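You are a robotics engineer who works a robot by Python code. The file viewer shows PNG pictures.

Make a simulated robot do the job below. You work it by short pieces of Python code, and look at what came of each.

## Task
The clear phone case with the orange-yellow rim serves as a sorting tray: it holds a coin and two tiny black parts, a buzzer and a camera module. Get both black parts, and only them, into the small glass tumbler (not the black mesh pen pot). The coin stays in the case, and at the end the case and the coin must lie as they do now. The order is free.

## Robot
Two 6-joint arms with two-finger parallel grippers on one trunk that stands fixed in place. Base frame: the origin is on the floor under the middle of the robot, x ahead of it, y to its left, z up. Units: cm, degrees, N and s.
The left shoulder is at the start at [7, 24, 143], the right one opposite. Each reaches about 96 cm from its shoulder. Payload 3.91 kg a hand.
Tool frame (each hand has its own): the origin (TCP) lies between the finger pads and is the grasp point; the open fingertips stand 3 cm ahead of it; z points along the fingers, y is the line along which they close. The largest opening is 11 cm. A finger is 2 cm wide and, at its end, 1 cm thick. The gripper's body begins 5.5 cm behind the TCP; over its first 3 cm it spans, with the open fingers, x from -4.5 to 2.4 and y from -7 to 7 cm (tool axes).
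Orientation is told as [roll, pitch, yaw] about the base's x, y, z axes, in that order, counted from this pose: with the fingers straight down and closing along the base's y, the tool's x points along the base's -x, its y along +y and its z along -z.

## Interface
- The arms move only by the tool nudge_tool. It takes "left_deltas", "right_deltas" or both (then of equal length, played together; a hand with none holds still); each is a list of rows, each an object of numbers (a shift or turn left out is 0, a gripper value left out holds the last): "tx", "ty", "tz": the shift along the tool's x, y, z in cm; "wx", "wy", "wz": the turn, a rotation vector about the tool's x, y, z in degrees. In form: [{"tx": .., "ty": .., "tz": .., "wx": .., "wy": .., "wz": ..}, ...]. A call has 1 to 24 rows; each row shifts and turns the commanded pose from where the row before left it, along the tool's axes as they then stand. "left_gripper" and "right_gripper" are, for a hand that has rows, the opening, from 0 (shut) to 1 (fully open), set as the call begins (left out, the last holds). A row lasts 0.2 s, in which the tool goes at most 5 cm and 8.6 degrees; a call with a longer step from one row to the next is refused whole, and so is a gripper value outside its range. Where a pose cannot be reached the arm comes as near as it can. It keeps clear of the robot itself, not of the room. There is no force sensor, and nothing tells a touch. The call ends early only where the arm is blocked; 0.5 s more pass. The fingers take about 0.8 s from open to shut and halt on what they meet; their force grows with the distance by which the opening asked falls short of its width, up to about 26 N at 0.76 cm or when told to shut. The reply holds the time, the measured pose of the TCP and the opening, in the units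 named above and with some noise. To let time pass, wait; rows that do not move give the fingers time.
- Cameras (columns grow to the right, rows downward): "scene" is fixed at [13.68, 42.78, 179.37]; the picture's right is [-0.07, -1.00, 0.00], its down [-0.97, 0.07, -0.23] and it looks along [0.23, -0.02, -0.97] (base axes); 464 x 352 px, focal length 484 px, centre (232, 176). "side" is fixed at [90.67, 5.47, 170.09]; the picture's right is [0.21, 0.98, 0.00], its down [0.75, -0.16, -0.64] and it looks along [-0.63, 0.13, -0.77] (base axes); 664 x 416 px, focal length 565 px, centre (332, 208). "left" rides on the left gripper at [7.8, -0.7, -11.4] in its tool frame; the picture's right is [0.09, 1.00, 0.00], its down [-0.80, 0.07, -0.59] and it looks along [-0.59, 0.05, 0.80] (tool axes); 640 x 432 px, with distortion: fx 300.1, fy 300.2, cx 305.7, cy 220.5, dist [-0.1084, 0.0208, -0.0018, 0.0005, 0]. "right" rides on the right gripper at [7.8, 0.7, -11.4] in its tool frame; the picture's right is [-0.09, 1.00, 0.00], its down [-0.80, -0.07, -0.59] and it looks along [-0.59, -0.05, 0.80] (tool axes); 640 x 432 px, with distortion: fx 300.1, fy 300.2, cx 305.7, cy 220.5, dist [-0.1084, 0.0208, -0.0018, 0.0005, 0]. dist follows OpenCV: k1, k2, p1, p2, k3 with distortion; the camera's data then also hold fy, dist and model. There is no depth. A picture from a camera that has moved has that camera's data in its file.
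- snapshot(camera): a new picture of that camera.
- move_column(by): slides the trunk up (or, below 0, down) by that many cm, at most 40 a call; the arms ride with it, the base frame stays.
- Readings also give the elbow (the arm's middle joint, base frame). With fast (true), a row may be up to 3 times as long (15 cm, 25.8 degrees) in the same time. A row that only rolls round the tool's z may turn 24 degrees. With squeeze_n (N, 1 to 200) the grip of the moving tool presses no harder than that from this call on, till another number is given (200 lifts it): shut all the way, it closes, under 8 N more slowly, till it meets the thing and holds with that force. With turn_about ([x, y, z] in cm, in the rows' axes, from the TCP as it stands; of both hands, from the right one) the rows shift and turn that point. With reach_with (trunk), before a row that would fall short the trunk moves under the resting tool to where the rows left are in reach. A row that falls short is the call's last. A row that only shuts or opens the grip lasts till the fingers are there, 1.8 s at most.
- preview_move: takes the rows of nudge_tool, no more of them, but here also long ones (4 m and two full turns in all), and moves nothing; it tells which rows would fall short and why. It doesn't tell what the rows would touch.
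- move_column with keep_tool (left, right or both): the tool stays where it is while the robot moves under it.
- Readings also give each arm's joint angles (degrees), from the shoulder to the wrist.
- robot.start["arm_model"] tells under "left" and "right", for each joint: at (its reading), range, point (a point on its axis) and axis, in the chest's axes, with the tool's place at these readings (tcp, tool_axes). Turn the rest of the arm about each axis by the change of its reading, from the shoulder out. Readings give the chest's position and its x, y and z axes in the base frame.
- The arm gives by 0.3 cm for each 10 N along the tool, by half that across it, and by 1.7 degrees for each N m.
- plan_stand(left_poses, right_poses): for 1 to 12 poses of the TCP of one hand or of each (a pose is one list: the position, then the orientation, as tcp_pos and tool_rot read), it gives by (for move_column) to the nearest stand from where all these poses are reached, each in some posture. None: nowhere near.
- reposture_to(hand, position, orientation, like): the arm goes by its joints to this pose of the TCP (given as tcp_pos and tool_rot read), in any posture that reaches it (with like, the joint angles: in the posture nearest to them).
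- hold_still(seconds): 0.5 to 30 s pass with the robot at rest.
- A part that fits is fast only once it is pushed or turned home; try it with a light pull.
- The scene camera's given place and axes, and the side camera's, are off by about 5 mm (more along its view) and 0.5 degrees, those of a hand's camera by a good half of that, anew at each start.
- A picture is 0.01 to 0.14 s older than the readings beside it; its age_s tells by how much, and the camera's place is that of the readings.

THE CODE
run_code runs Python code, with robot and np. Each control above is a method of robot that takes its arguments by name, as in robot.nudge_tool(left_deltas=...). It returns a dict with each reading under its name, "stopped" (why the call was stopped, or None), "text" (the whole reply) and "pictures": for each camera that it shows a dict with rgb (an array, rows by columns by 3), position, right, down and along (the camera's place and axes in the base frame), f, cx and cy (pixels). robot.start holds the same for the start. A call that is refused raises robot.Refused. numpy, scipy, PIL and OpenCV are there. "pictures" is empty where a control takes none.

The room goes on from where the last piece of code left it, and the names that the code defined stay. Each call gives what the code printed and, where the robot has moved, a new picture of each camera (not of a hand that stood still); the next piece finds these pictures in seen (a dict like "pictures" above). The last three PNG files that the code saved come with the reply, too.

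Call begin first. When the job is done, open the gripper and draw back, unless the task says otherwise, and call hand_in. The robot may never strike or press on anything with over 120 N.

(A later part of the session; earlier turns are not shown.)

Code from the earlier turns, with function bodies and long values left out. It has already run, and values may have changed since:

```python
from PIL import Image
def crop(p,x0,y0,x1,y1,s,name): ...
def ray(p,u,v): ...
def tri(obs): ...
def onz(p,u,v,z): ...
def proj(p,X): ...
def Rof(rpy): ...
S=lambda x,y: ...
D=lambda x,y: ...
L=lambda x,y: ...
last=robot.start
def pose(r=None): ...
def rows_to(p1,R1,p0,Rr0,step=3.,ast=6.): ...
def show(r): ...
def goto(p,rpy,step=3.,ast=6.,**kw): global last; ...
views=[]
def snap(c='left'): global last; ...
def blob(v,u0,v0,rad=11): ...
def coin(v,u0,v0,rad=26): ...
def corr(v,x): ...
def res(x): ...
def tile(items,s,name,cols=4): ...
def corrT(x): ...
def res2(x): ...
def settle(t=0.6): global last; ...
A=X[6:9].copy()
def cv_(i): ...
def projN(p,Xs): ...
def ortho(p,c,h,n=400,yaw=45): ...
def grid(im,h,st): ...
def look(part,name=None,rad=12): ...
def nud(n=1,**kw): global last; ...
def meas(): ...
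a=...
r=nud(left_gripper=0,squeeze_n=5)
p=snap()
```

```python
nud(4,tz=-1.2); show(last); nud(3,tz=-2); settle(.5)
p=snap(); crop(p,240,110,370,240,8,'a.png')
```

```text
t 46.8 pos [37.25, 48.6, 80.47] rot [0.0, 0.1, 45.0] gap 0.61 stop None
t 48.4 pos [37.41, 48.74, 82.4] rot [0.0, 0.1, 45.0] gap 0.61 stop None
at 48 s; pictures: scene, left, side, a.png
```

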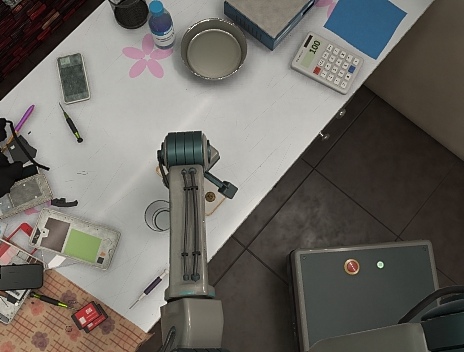

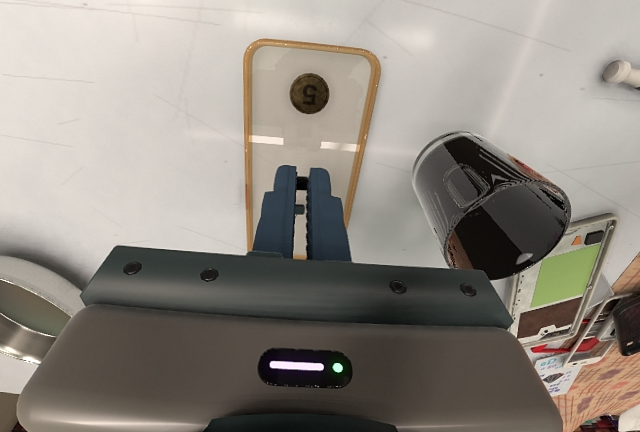

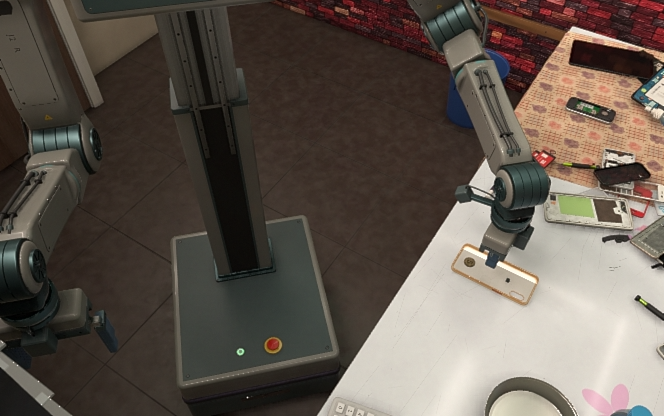

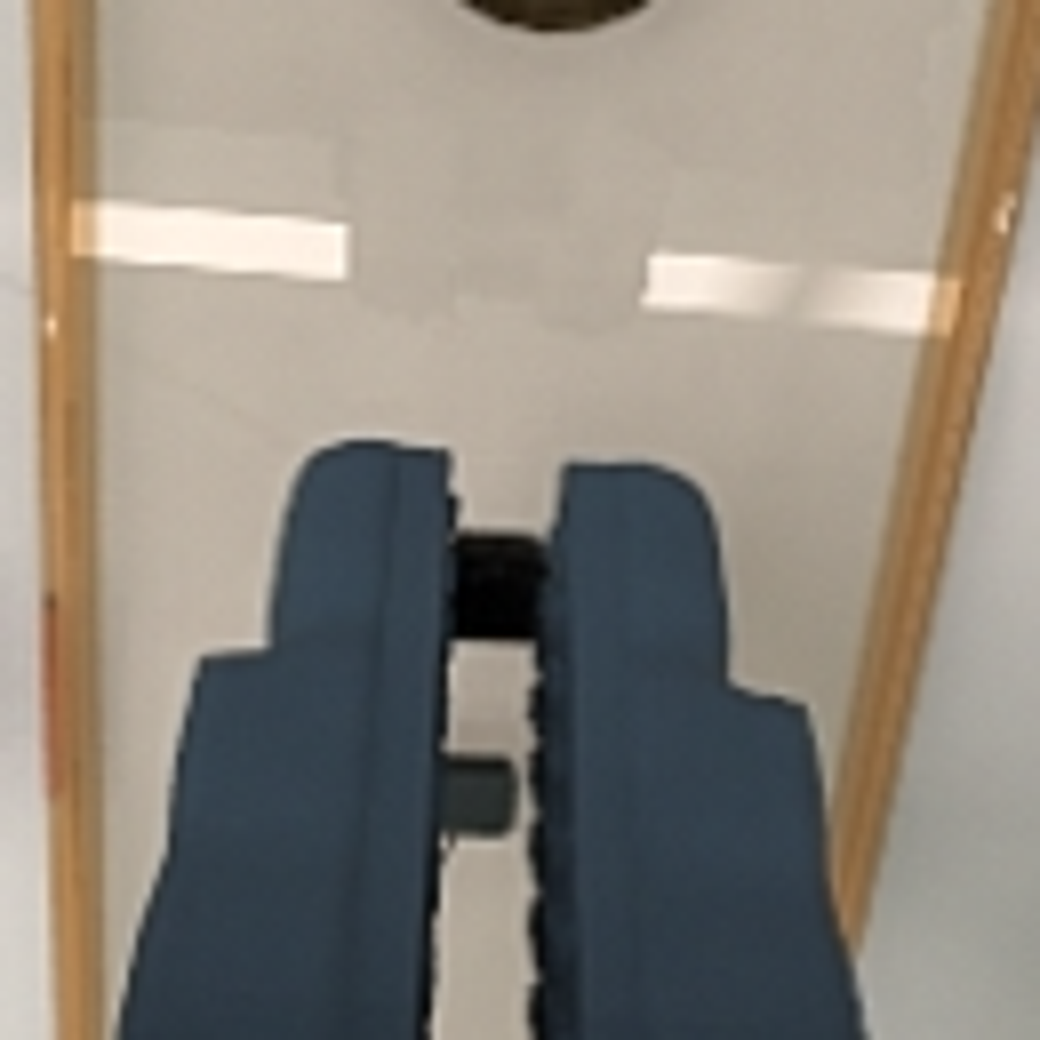

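```python
def shift(d,step=2.,**g):
    d=np.array(d,float);n=max(1,int(np.ceil(np.linalg.norm(d)/step)))
    t=Rof([0,0,YAW]).T@d
    return nud(n,tx=t[0],ty=t[1],tz=t[2],**g)
def to(p,step=2.,**g):
    shift(np.array(p)-pose()[0],step,**g); return settle(.5)
YAW=45
G=np.array([30.05,55.8,83.25])
to([37.4,48.7,89.5])
to([G[0]+3,G[1]+3,89.5],step=1.5)
p1=snap(); i1=len(views)-1
to([G[0],G[1],89.5],step=1.5)
p2=snap(); i2=len(views)-1
crop(p1,200,0,420,220,5,'a.png');crop(p2,200,40,420,260,5,'b.png')
Image.fromarray(np.vstack([np.hstack([grid(ortho(cv_(i),[G[0],G[1],z],4),4,1) for z in (83.25,77.5,76.8,76)]) for i in (0,i1,i2)])).save('c.png')
```

```text
t 50.3 pos [37.38, 48.78, 89.58] rot [0.0, 0.1, 45.0] gap 0.61 stop None
t 52.8 pos [33.12, 58.56, 89.49] rot [0.0, 0.1, 45.0] gap 0.61 stop None
t 54.3 pos [29.94, 55.69, 89.37] rot [0.0, 0.1, 45.0] gap 0.61 stop None
at 54 s; pictures: scene, left, side, a.png, b.png, c.png
```

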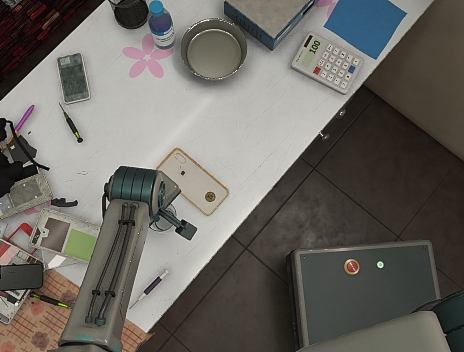

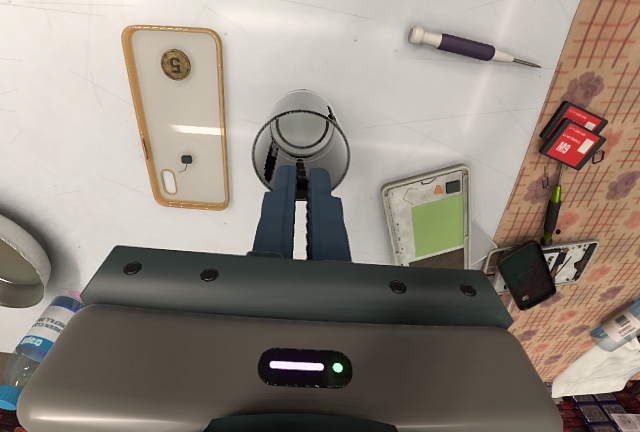

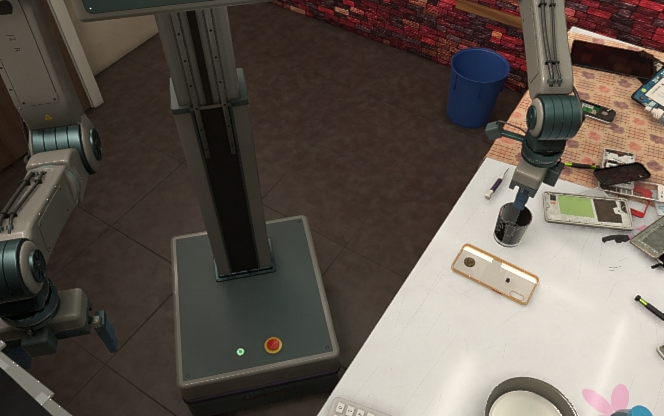

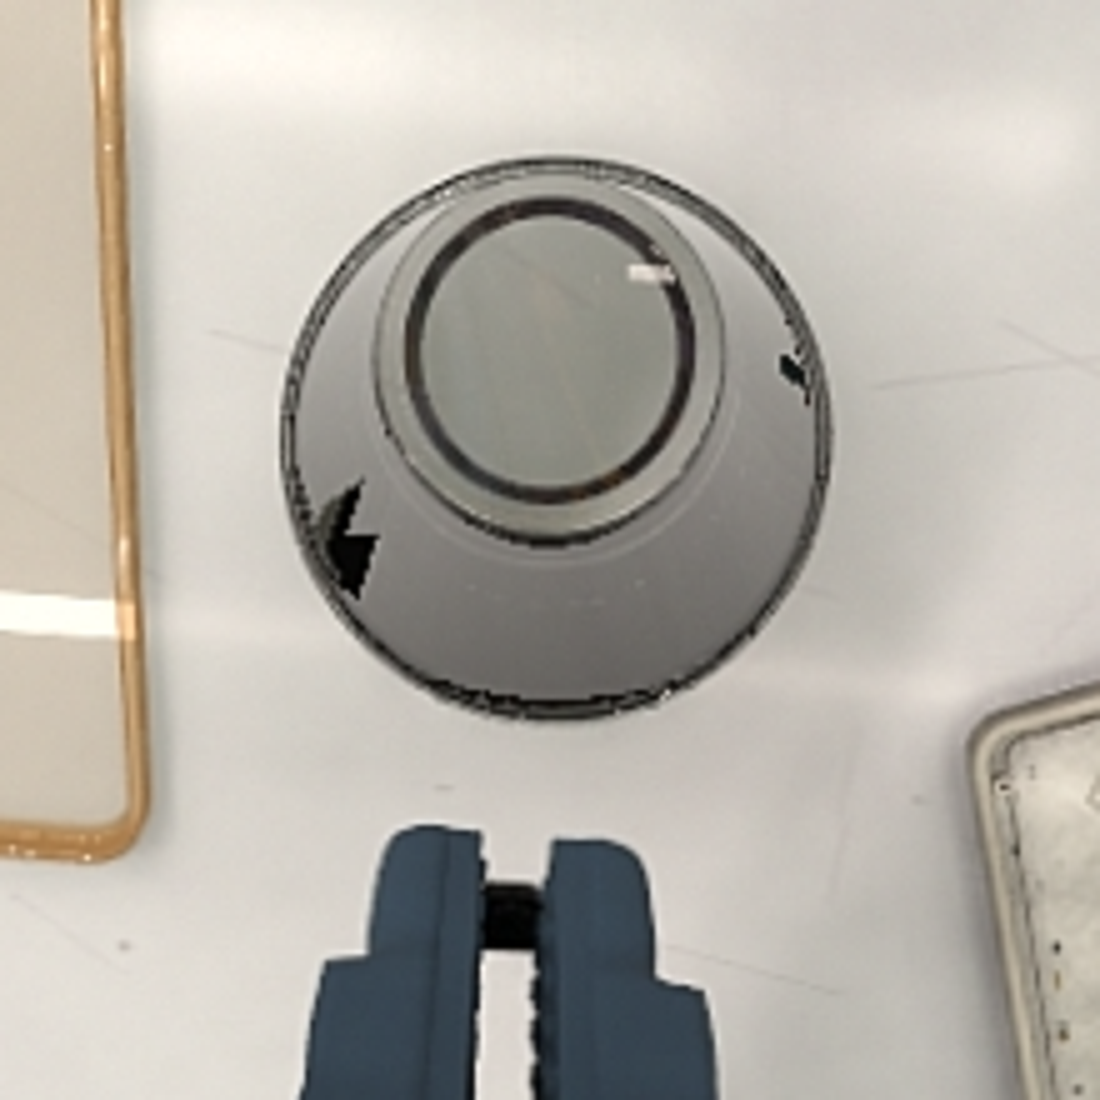

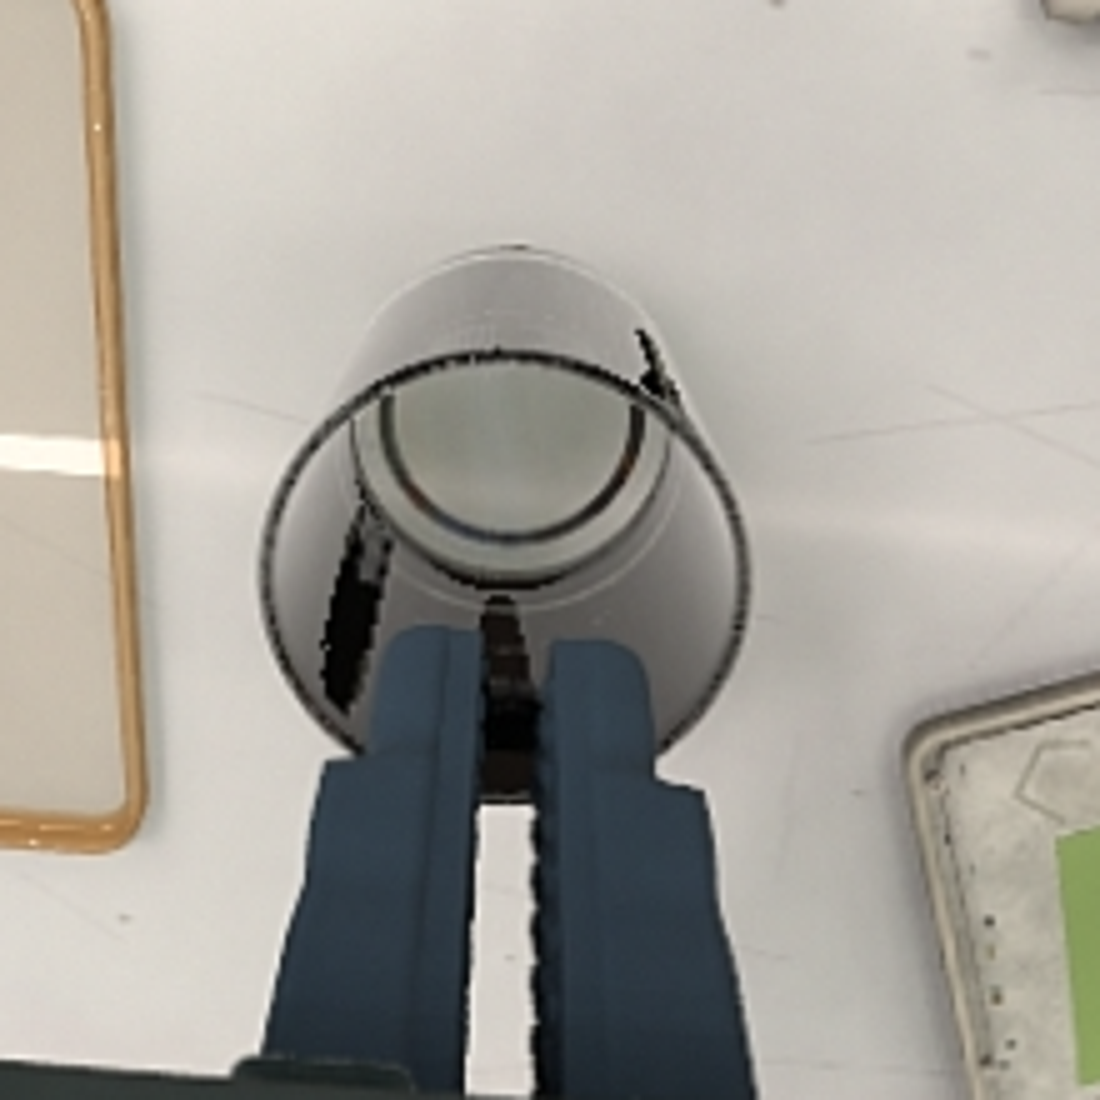

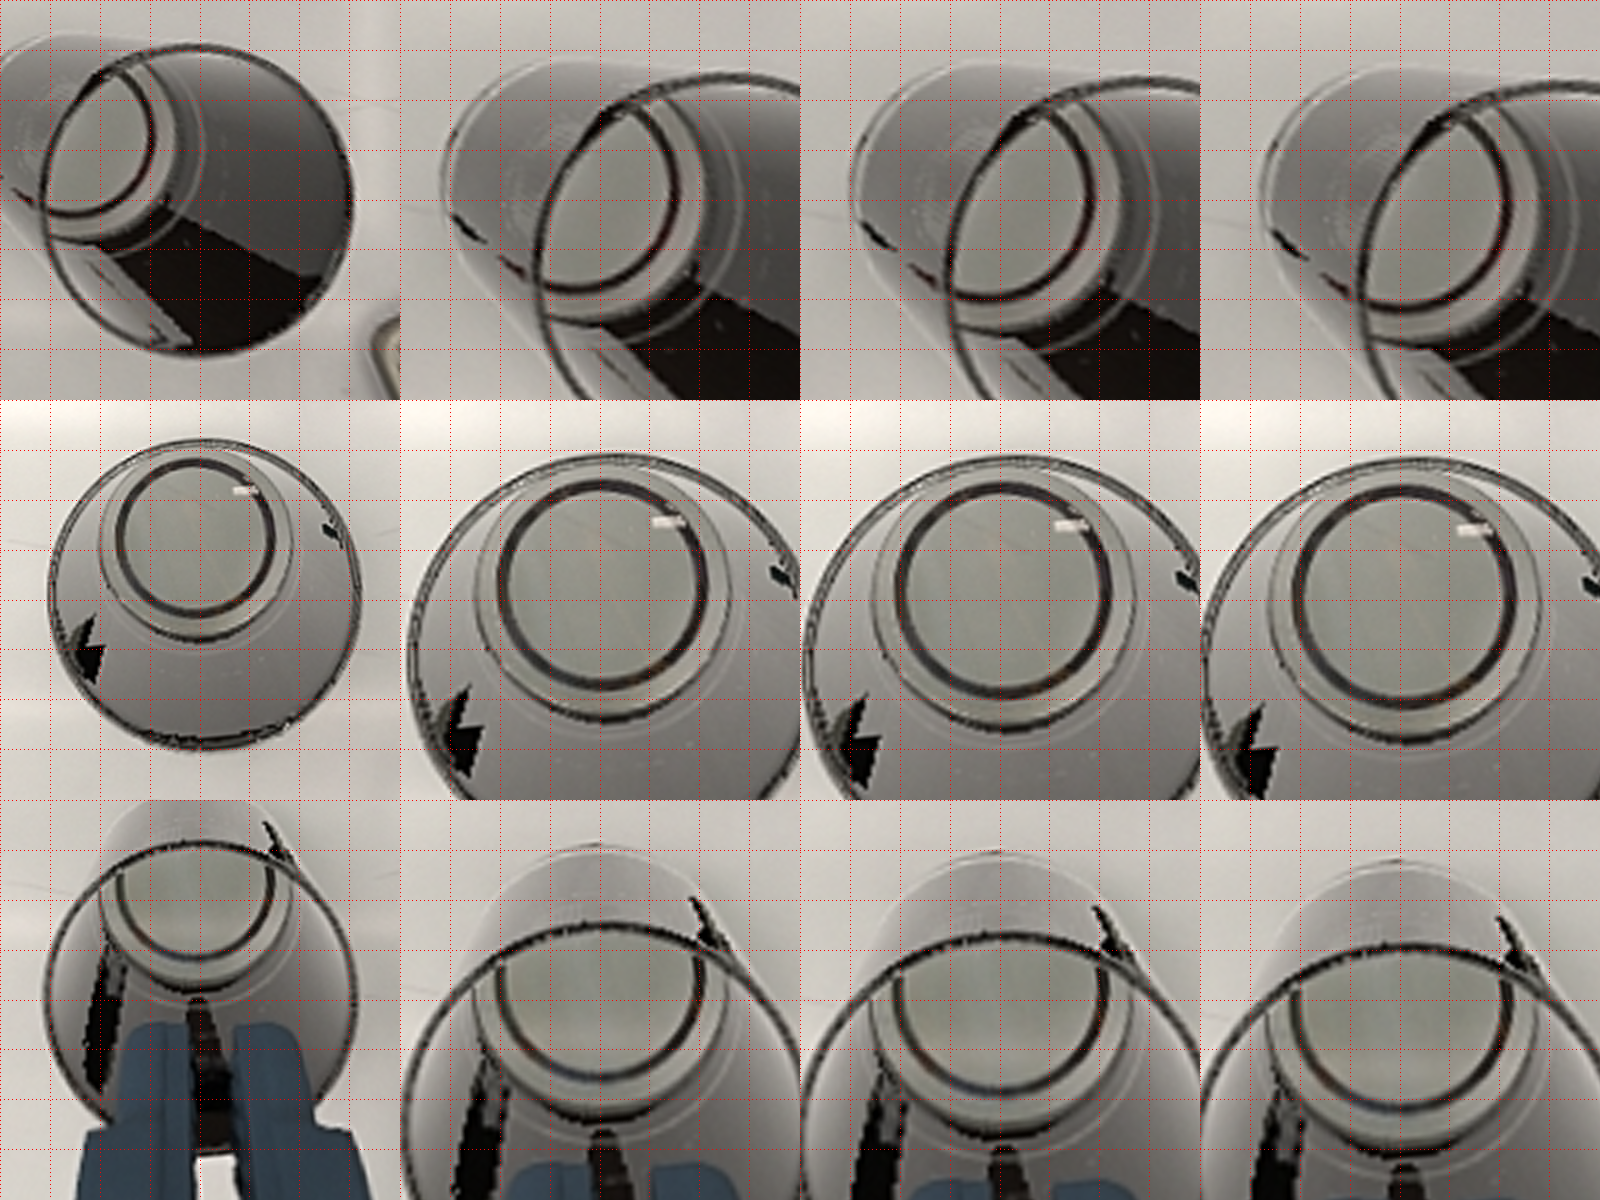

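```python
to([G[0],G[1],86.5],step=1.)
p=snap(); ia=len(views)-1
to([G[0],G[1],83.2],step=.8)
p=snap(); ib=len(views)-1
crop(p,200,80,420,300,5,'a.png')
Image.fromarray(np.hstack([grid(ortho(cv_(i),G,4),4,1) for i in (ia,ib)])).save('b.png')
print(last['text'])
```

```text
t 55.9 pos [29.85, 55.88, 86.64] rot [0.0, 0.1, 45.0] gap 0.61 stop None
t 57.9 pos [30.19, 55.76, 83.16] rot [0.0, 0.1, 45.0] gap 0.61 stop None
time: 57.9
left_tcp_pos: [30.19, 55.76, 83.16]
left_tool_rot: [0.0, 0.1, 45.0]
left_finger_gap: 0.61
left_joint angles: [-24.8, 49.3, 0.0, 92.0, 48.6, -66.4, 46.6]
left_elbow: [-2.41, 55.35, 117.94]
right_tcp_pos: [47.51, -23.93, 95.9]
right_tool_rot: [-0.1, 0.1, 0.0]
right_finger_gap: 10.99
right_joint angles: [6.3, 0.1, 0.0, 107.2, 0.0, -113.5, 0.0]
right_elbow: [13.6, -24.09, 102.39]
trunk travel left (down, up): [-92.5, 1.5]
chest position: [0.24, 0.25, 142.9]
chest axes: [[1.0, 0.0, -0.0015], [0.0, 1.0, -0.0014], [0.0015, 0.0014, 1.0]]
at 58 s; pictures: scene, left, side, a.png, b.png
```

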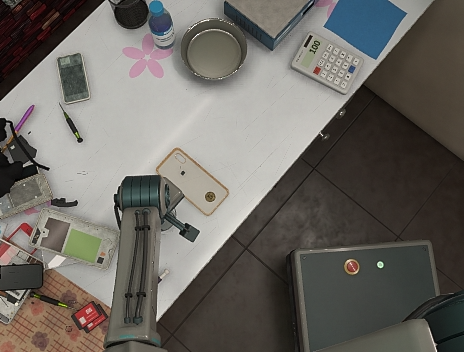

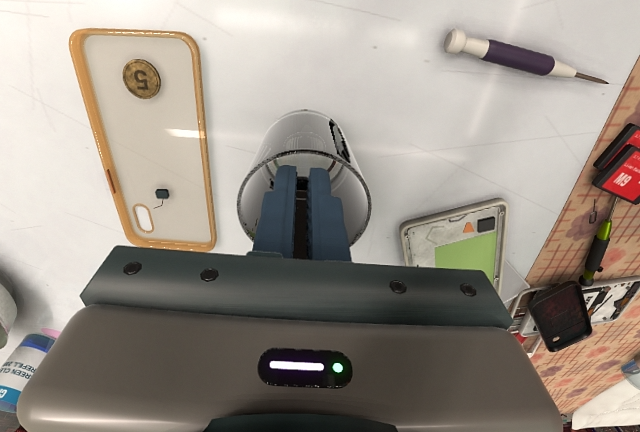

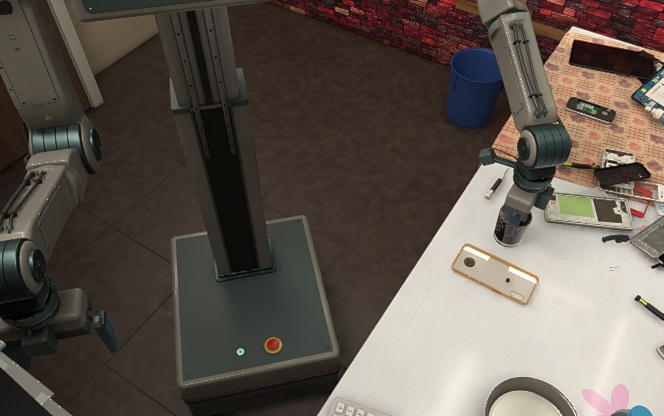

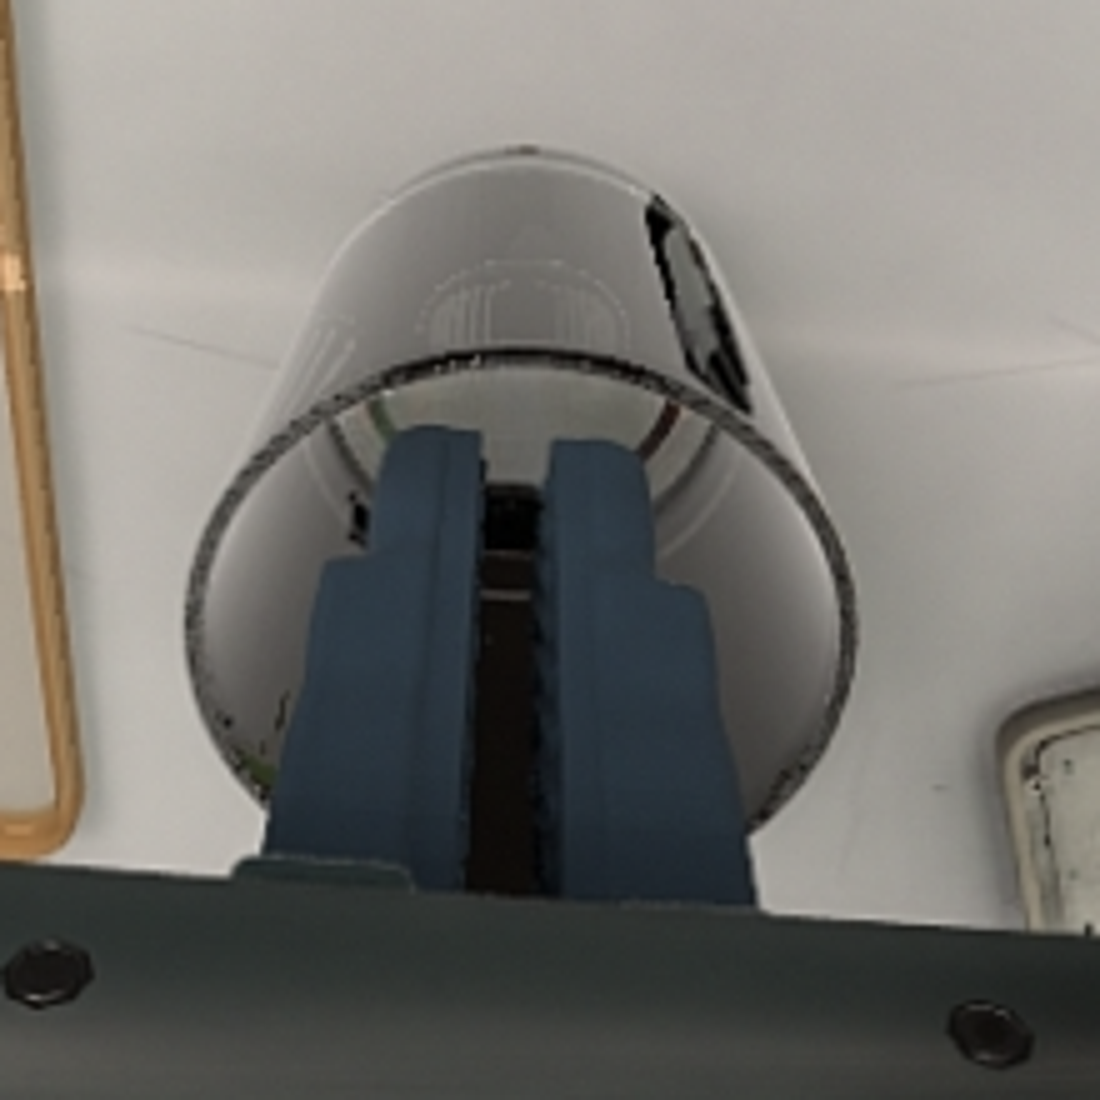

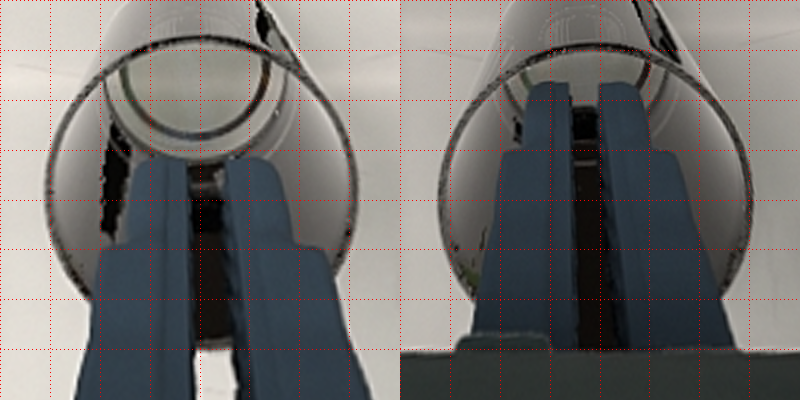

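```python
shift([-.08,.08,-2.7],step=.5); settle(.5)
p=snap(); crop(p,200,80,420,300,5,'a.png')
```

```text
t 60.2 pos [30.26, 56.08, 80.47] rot [0.0, 0.1, 45.0] gap 0.61 stop None
at 60 s; pictures: scene, left, side, a.png
```

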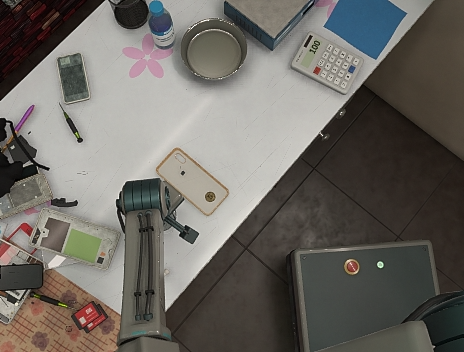

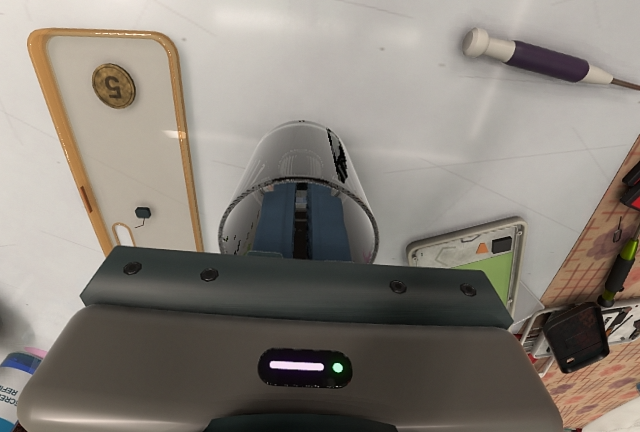

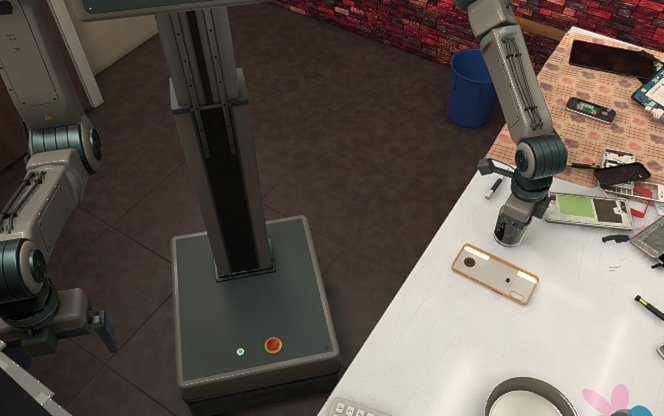

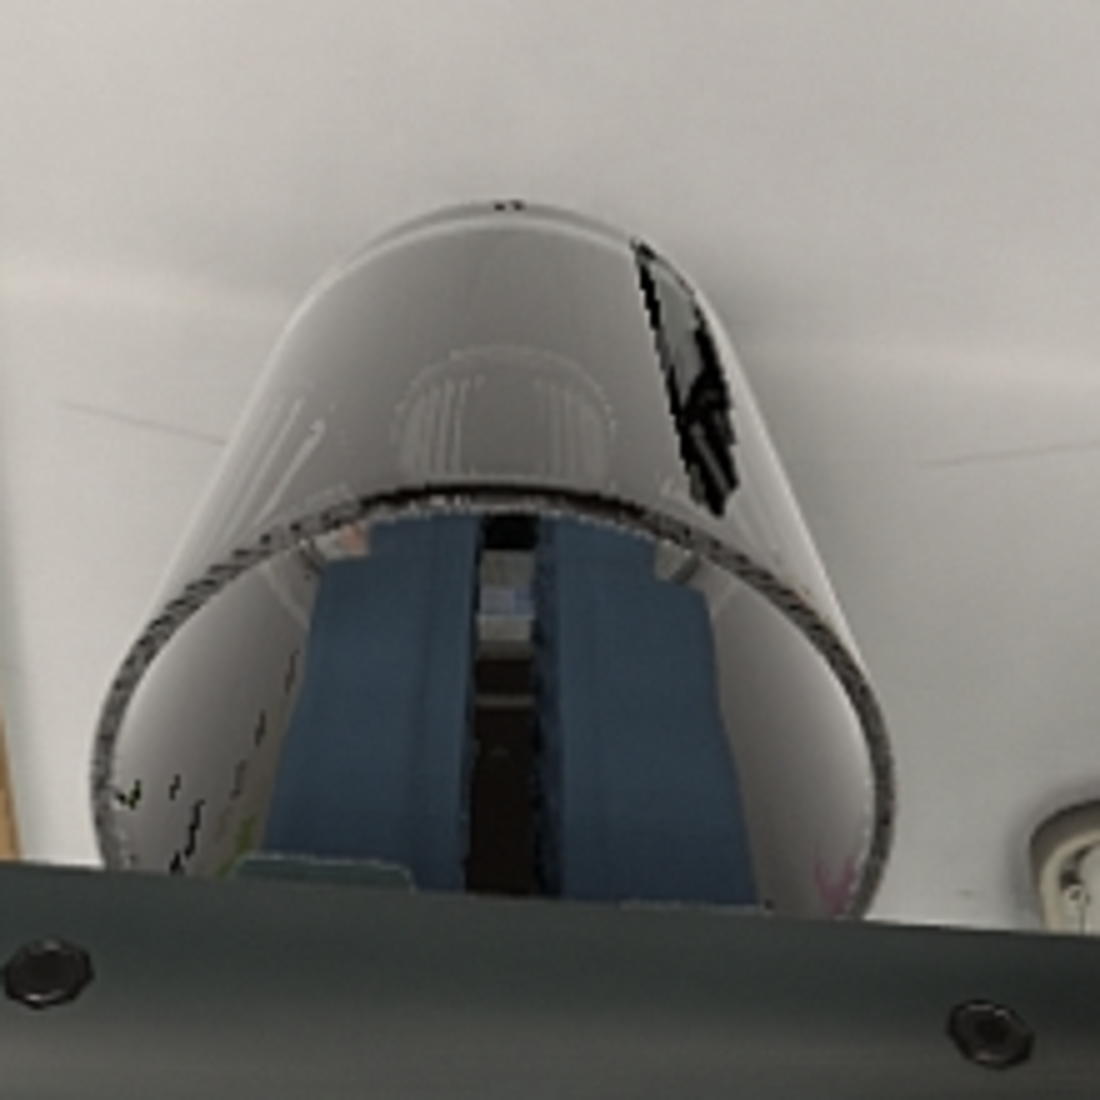

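```python
shift([-.12,-.2,-.15]); settle(.5)
show(nud(left_gripper=0.11)); settle(1.0)
p=snap(); crop(p,200,80,420,300,5,'a.png')
shift([0,0,4],step=.8); show(last); shift([0,0,5.2],step=1.5); settle(.5)
to([G[0]+3.3,G[1]+3.3,89.5],step=2)
p=snap(); crop(p,200,0,420,220,5,'b.png')
```

```text
t 61.4 pos [29.96, 55.81, 80.29] rot [0.0, 0.1, 45.0] gap 0.61 stop None
t 62.1 pos [30.06, 55.81, 80.37] rot [0.0, 0.2, 45.0] gap 1.2 stop None
t 63.1 pos [30.07, 55.8, 80.37] rot [0.0, 0.2, 45.0] gap 1.2 stop None
t 64.6 pos [30.06, 55.58, 84.21] rot [0.0, 0.2, 45.0] gap 1.2 stop None
t 66.5 pos [30.29, 55.76, 89.44] rot [0.0, 0.2, 45.0] gap 1.2 stop None
t 68.1 pos [33.23, 59.15, 89.52] rot [-0.1, 0.2, 45.0] gap 1.2 stop None
at 68 s; pictures: scene, left, side, a.png, b.png
```

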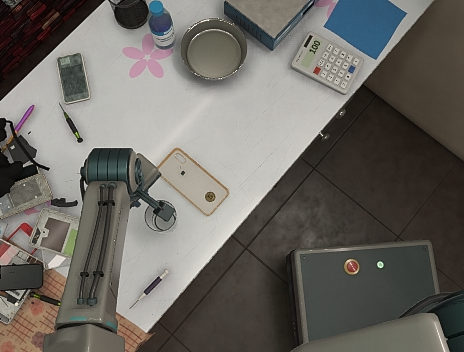

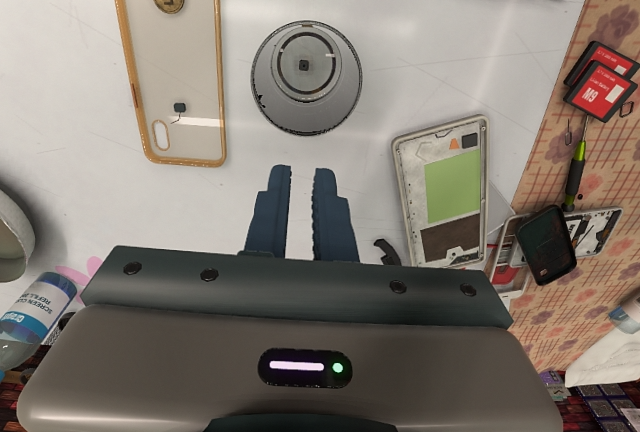

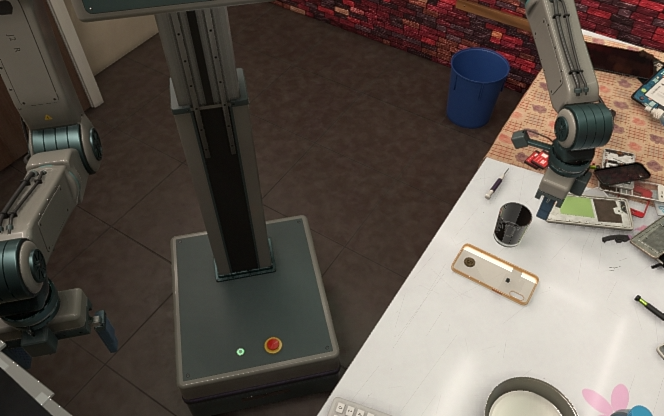

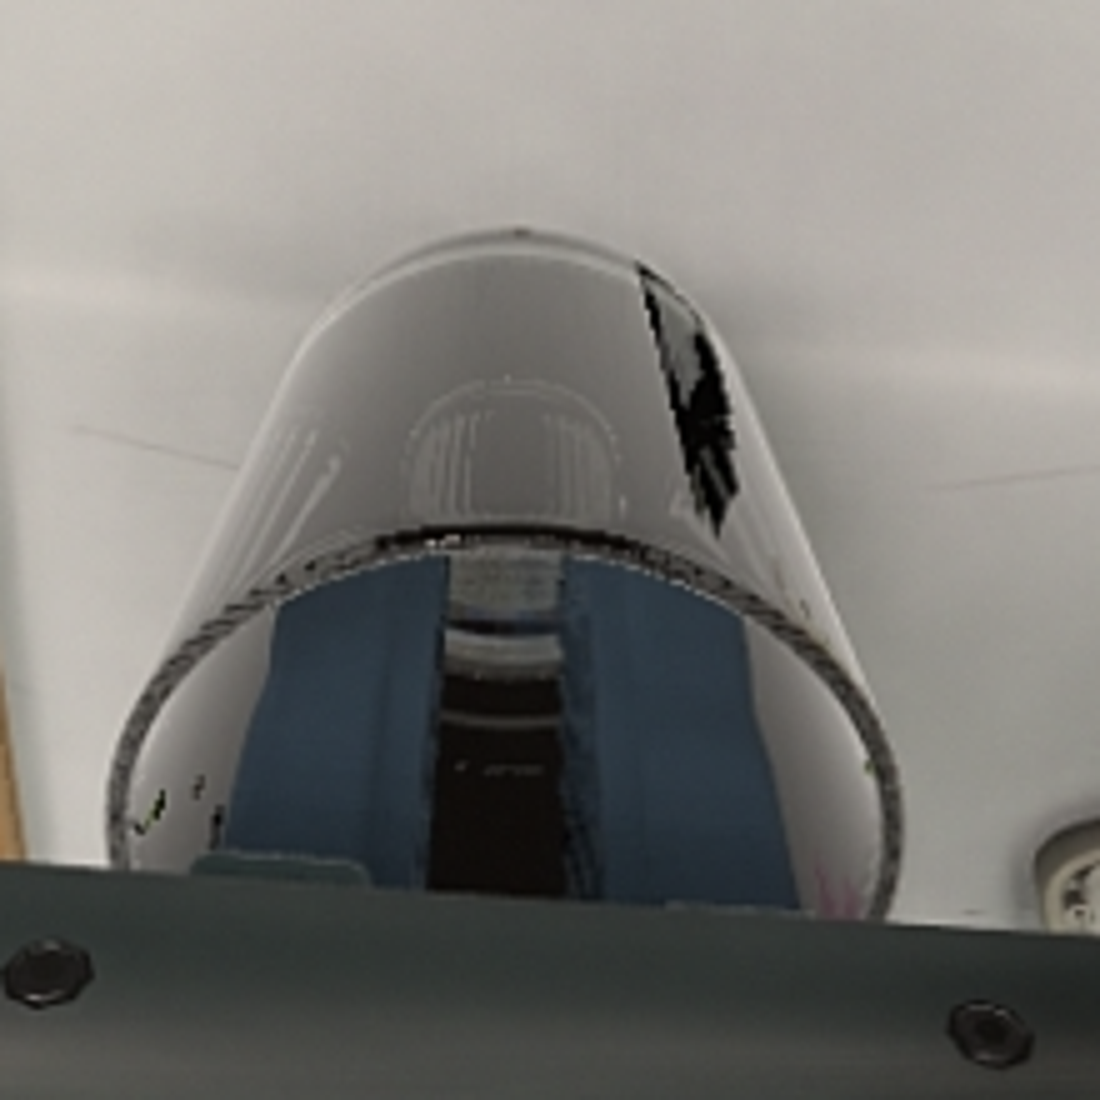

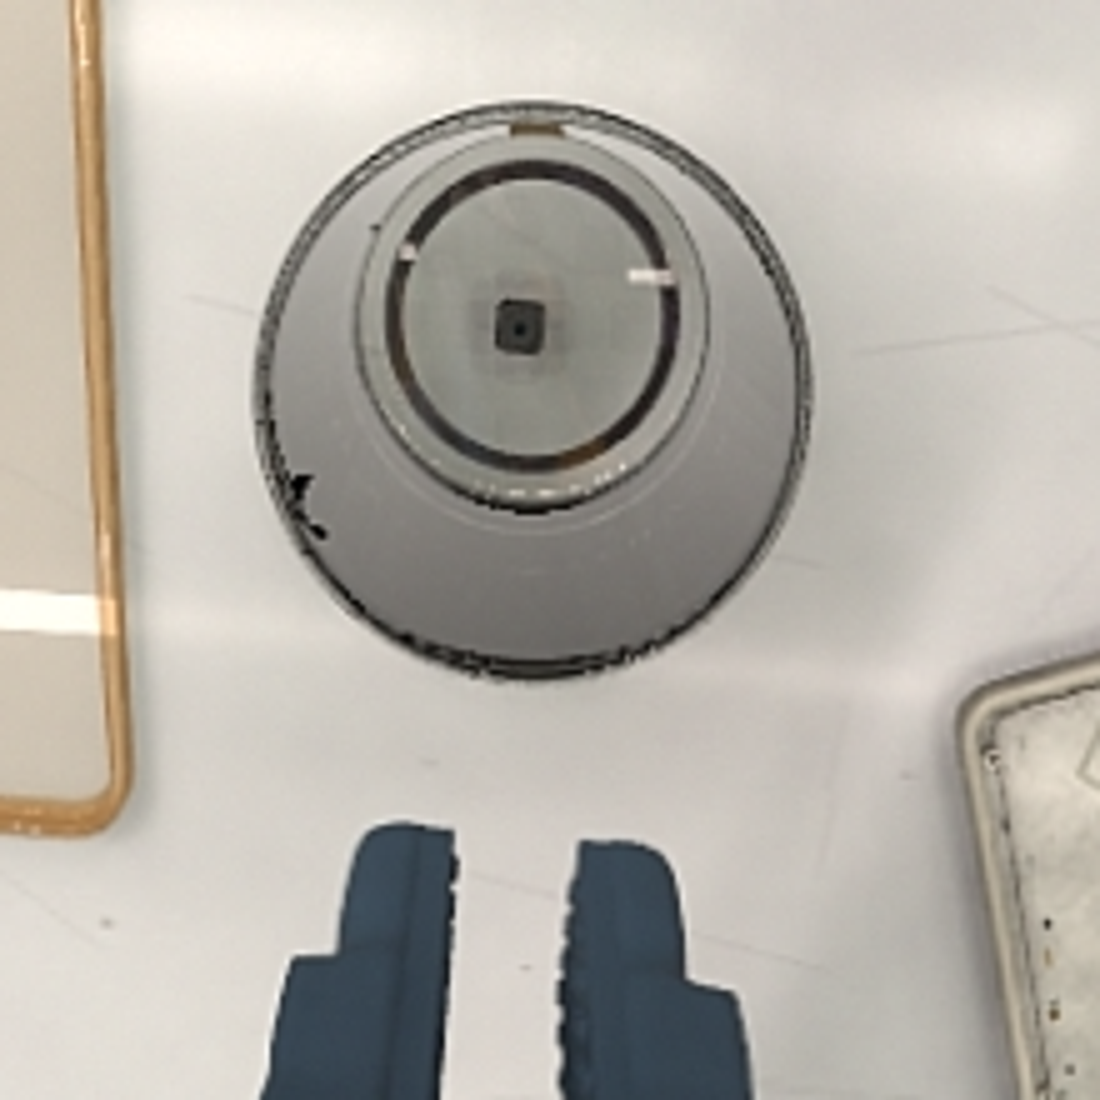

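```python
e=np.array([1,1,0])/np.sqrt(2)
T=A-0.2*e
to([T[0],T[1],89.5],left_gripper=0.19)
to([T[0],T[1],82],step=1.5); look(A)
to([T[0],T[1],79.8],step=.6); look(A,'a.png')
```

```text
t 70.4 pos [40.04, 51.18, 89.6] rot [0.3, -0.1, 44.9] gap 2.07 stop None
t 72.6 pos [40.01, 51.58, 81.89] rot [0.3, -0.1, 44.9] gap 2.07 stop None
uv [298.62 161.72] world [40.14 51.47 76.21] in tool [-0.01 -0.2   5.68]
t 74.3 pos [40.07, 51.29, 79.8] rot [0.3, -0.1, 44.9] gap 2.07 stop None
uv [301.61 180.49] world [40.27 51.59 76.21] in tool [-0.35  0.05  3.59]
at 74 s; pictures: scene, left, side, a.png
```

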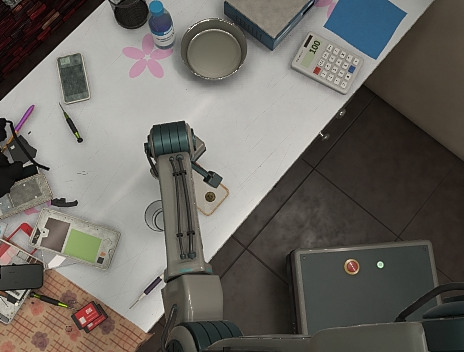

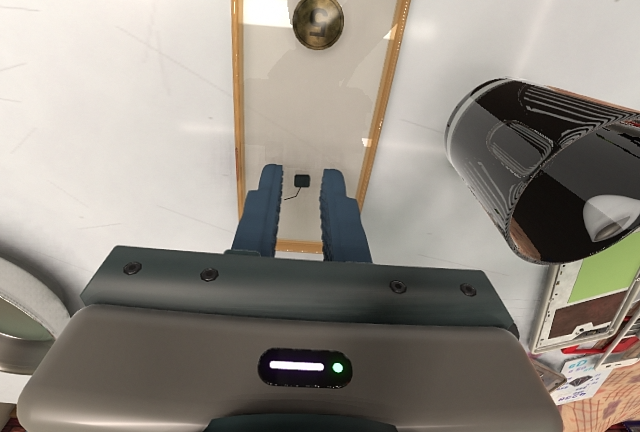

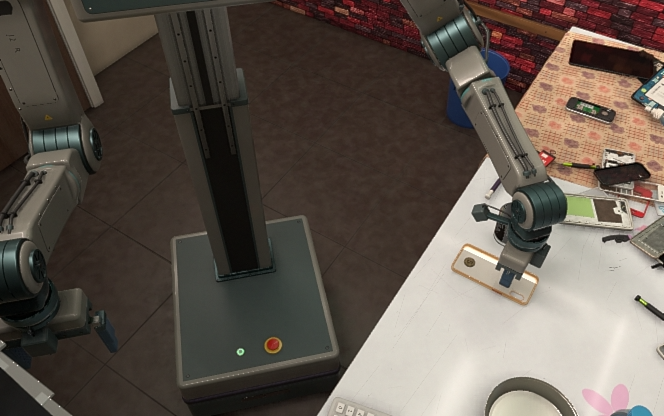

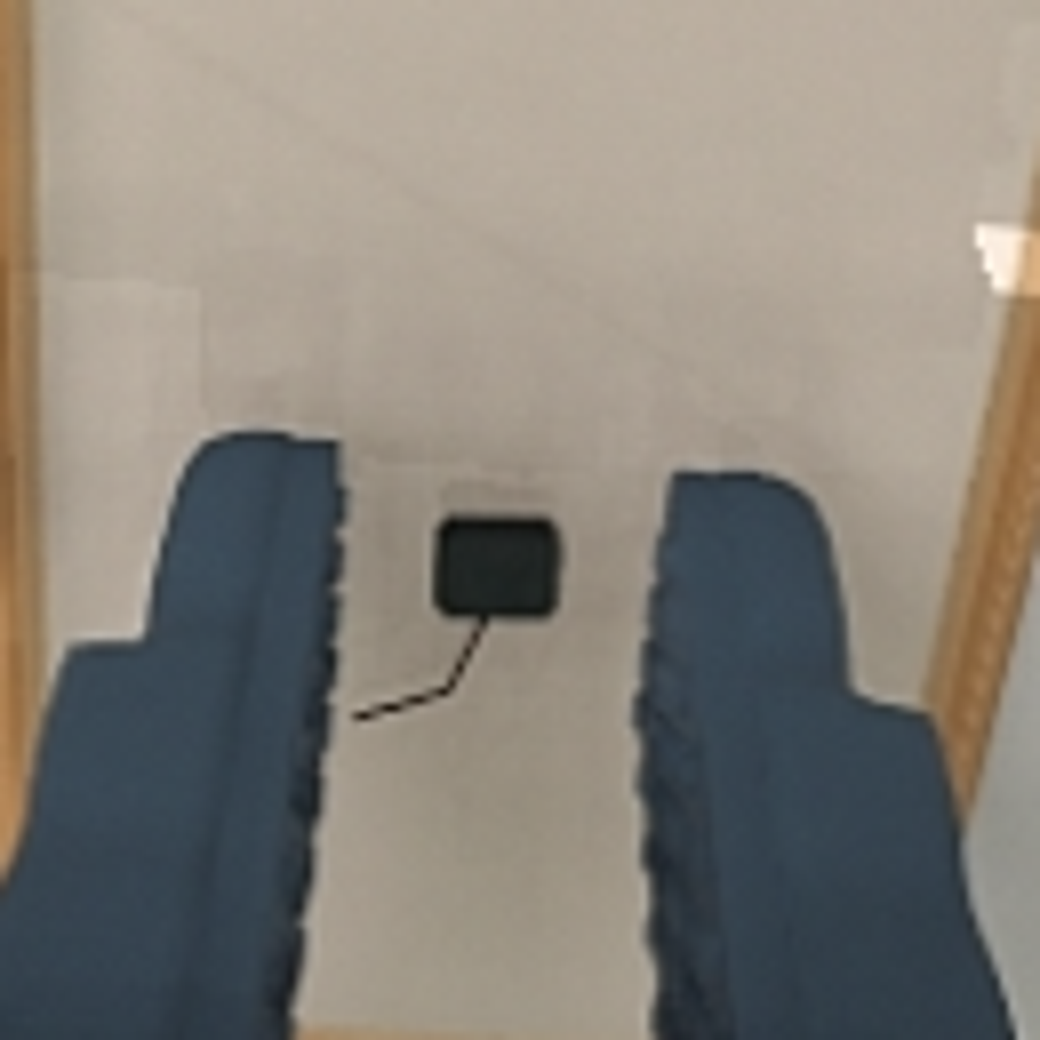

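```python
def measA():
    p=snap(); a=np.array(blob(p,301.6,184,rad=12)); c=np.array(coin(p,318,25,rad=34)); print('   A',a,'coin',c,'d',np.linalg.norm(a-c).round(2)); return p,a
measA()
nud(2,tz=.35); settle(.5); measA()
for i in range(5):
    if last['left_tcp_pos'][2]<79.17: break
    nud(tz=.08); settle(.5); p,a=measA()
crop(p,240,110,370,240,8,'a.png')
```

```text
A [301.61 180.49] coin [317.75  23.07] d 158.24
t 75.5 pos [40.14, 51.23, 79.45] rot [0.3, -0.1, 44.9] gap 2.07 stop None
   A [302.83 184.06] coin [319.86  23.39] d 161.57
t 76.4 pos [40.11, 51.26, 79.28] rot [0.3, -0.1, 44.9] gap 2.07 stop None
   A [302.53 185.14] coin [319.48  24.14] d 161.89
t 77.2 pos [40.11, 51.25, 79.28] rot [0.3, -0.1, 44.9] gap 2.07 stop None
   A [302.62 185.16] coin [319.6   24.12] d 161.94
t 78.3 pos [40.05, 51.27, 79.15] rot [0.3, -0.1, 44.9] gap 2.07 stop None
   A [301.08 186.25] coin [317.63  24.07] d 163.02
at 78 s; pictures: scene, left, side, a.png
```

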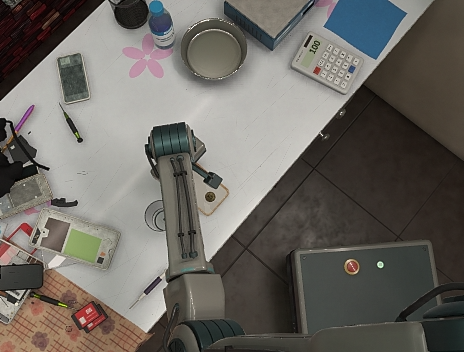

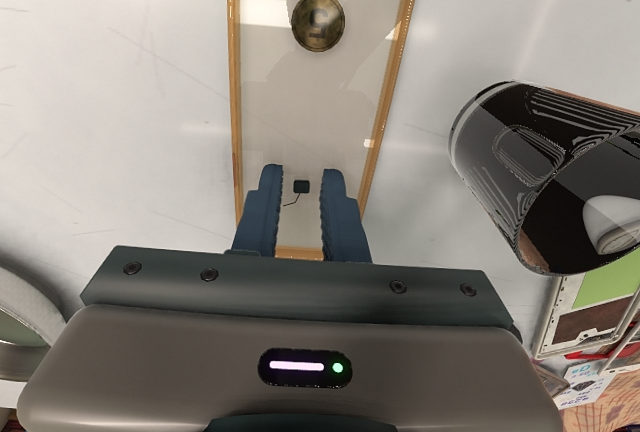

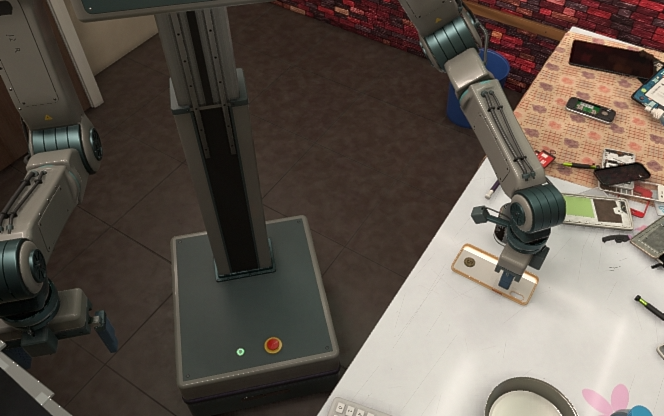

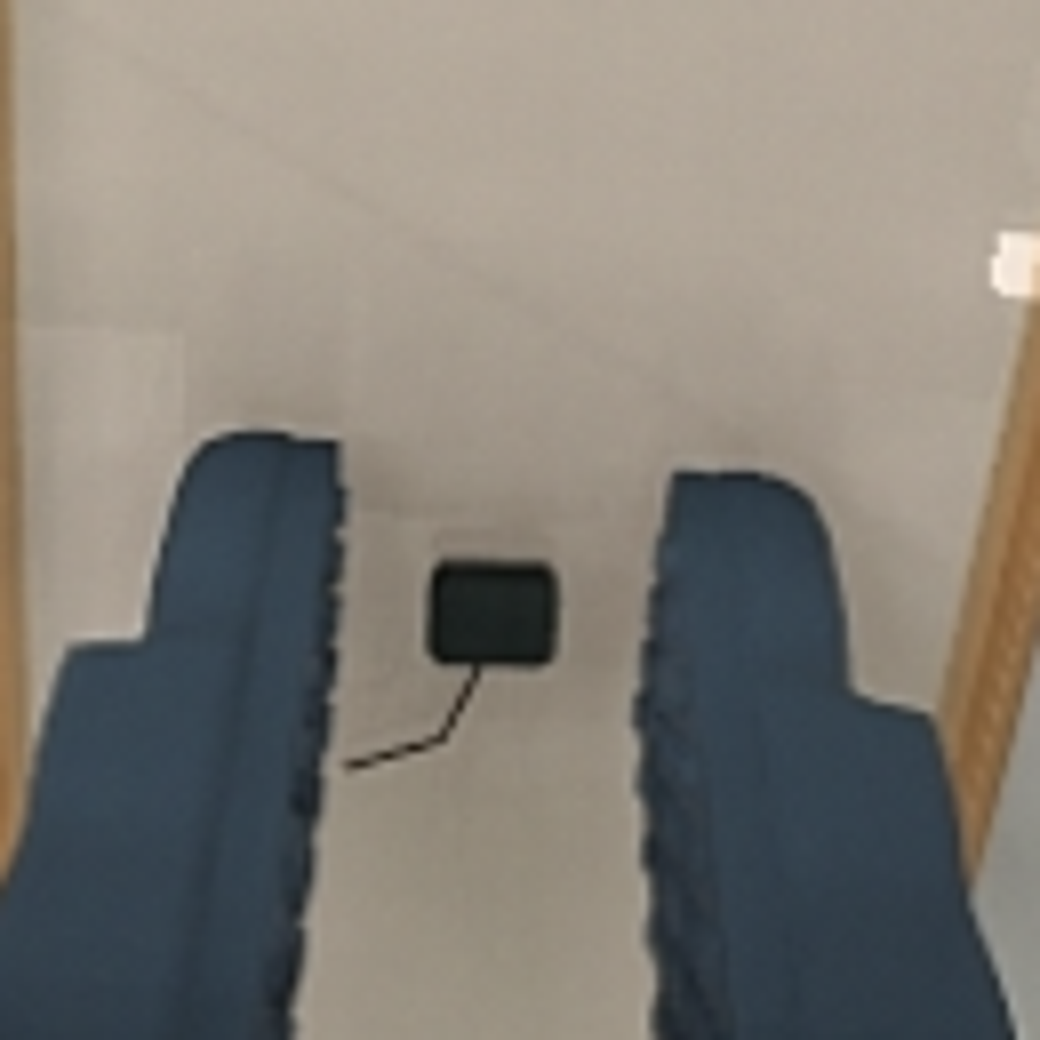

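```python
show(nud(left_gripper=0,squeeze_n=5)); settle(1.0)
p=snap(); crop(p,240,110,370,240,8,'a.png')
if last['left_finger_gap']>0.55:
    nud(4,tz=-1.2); show(last); nud(3,tz=-2); settle(.5)
    p=snap(); crop(p,240,110,370,240,8,'b.png')
```

```text
t 80.1 pos [40.0, 51.31, 79.21] rot [-0.1, -0.2, 45.0] gap 0.87 stop None
t 81.1 pos [40.0, 51.31, 79.21] rot [-0.1, -0.1, 45.0] gap 0.87 stop None
t 82.7 pos [40.13, 51.13, 80.48] rot [0.0, 0.0, 45.0] gap 0.9 stop None
t 84.3 pos [40.02, 51.21, 82.59] rot [0.0, 0.1, 45.0] gap 0.0 stop None
at 84 s; pictures: scene, left, side, a.png, b.png
```

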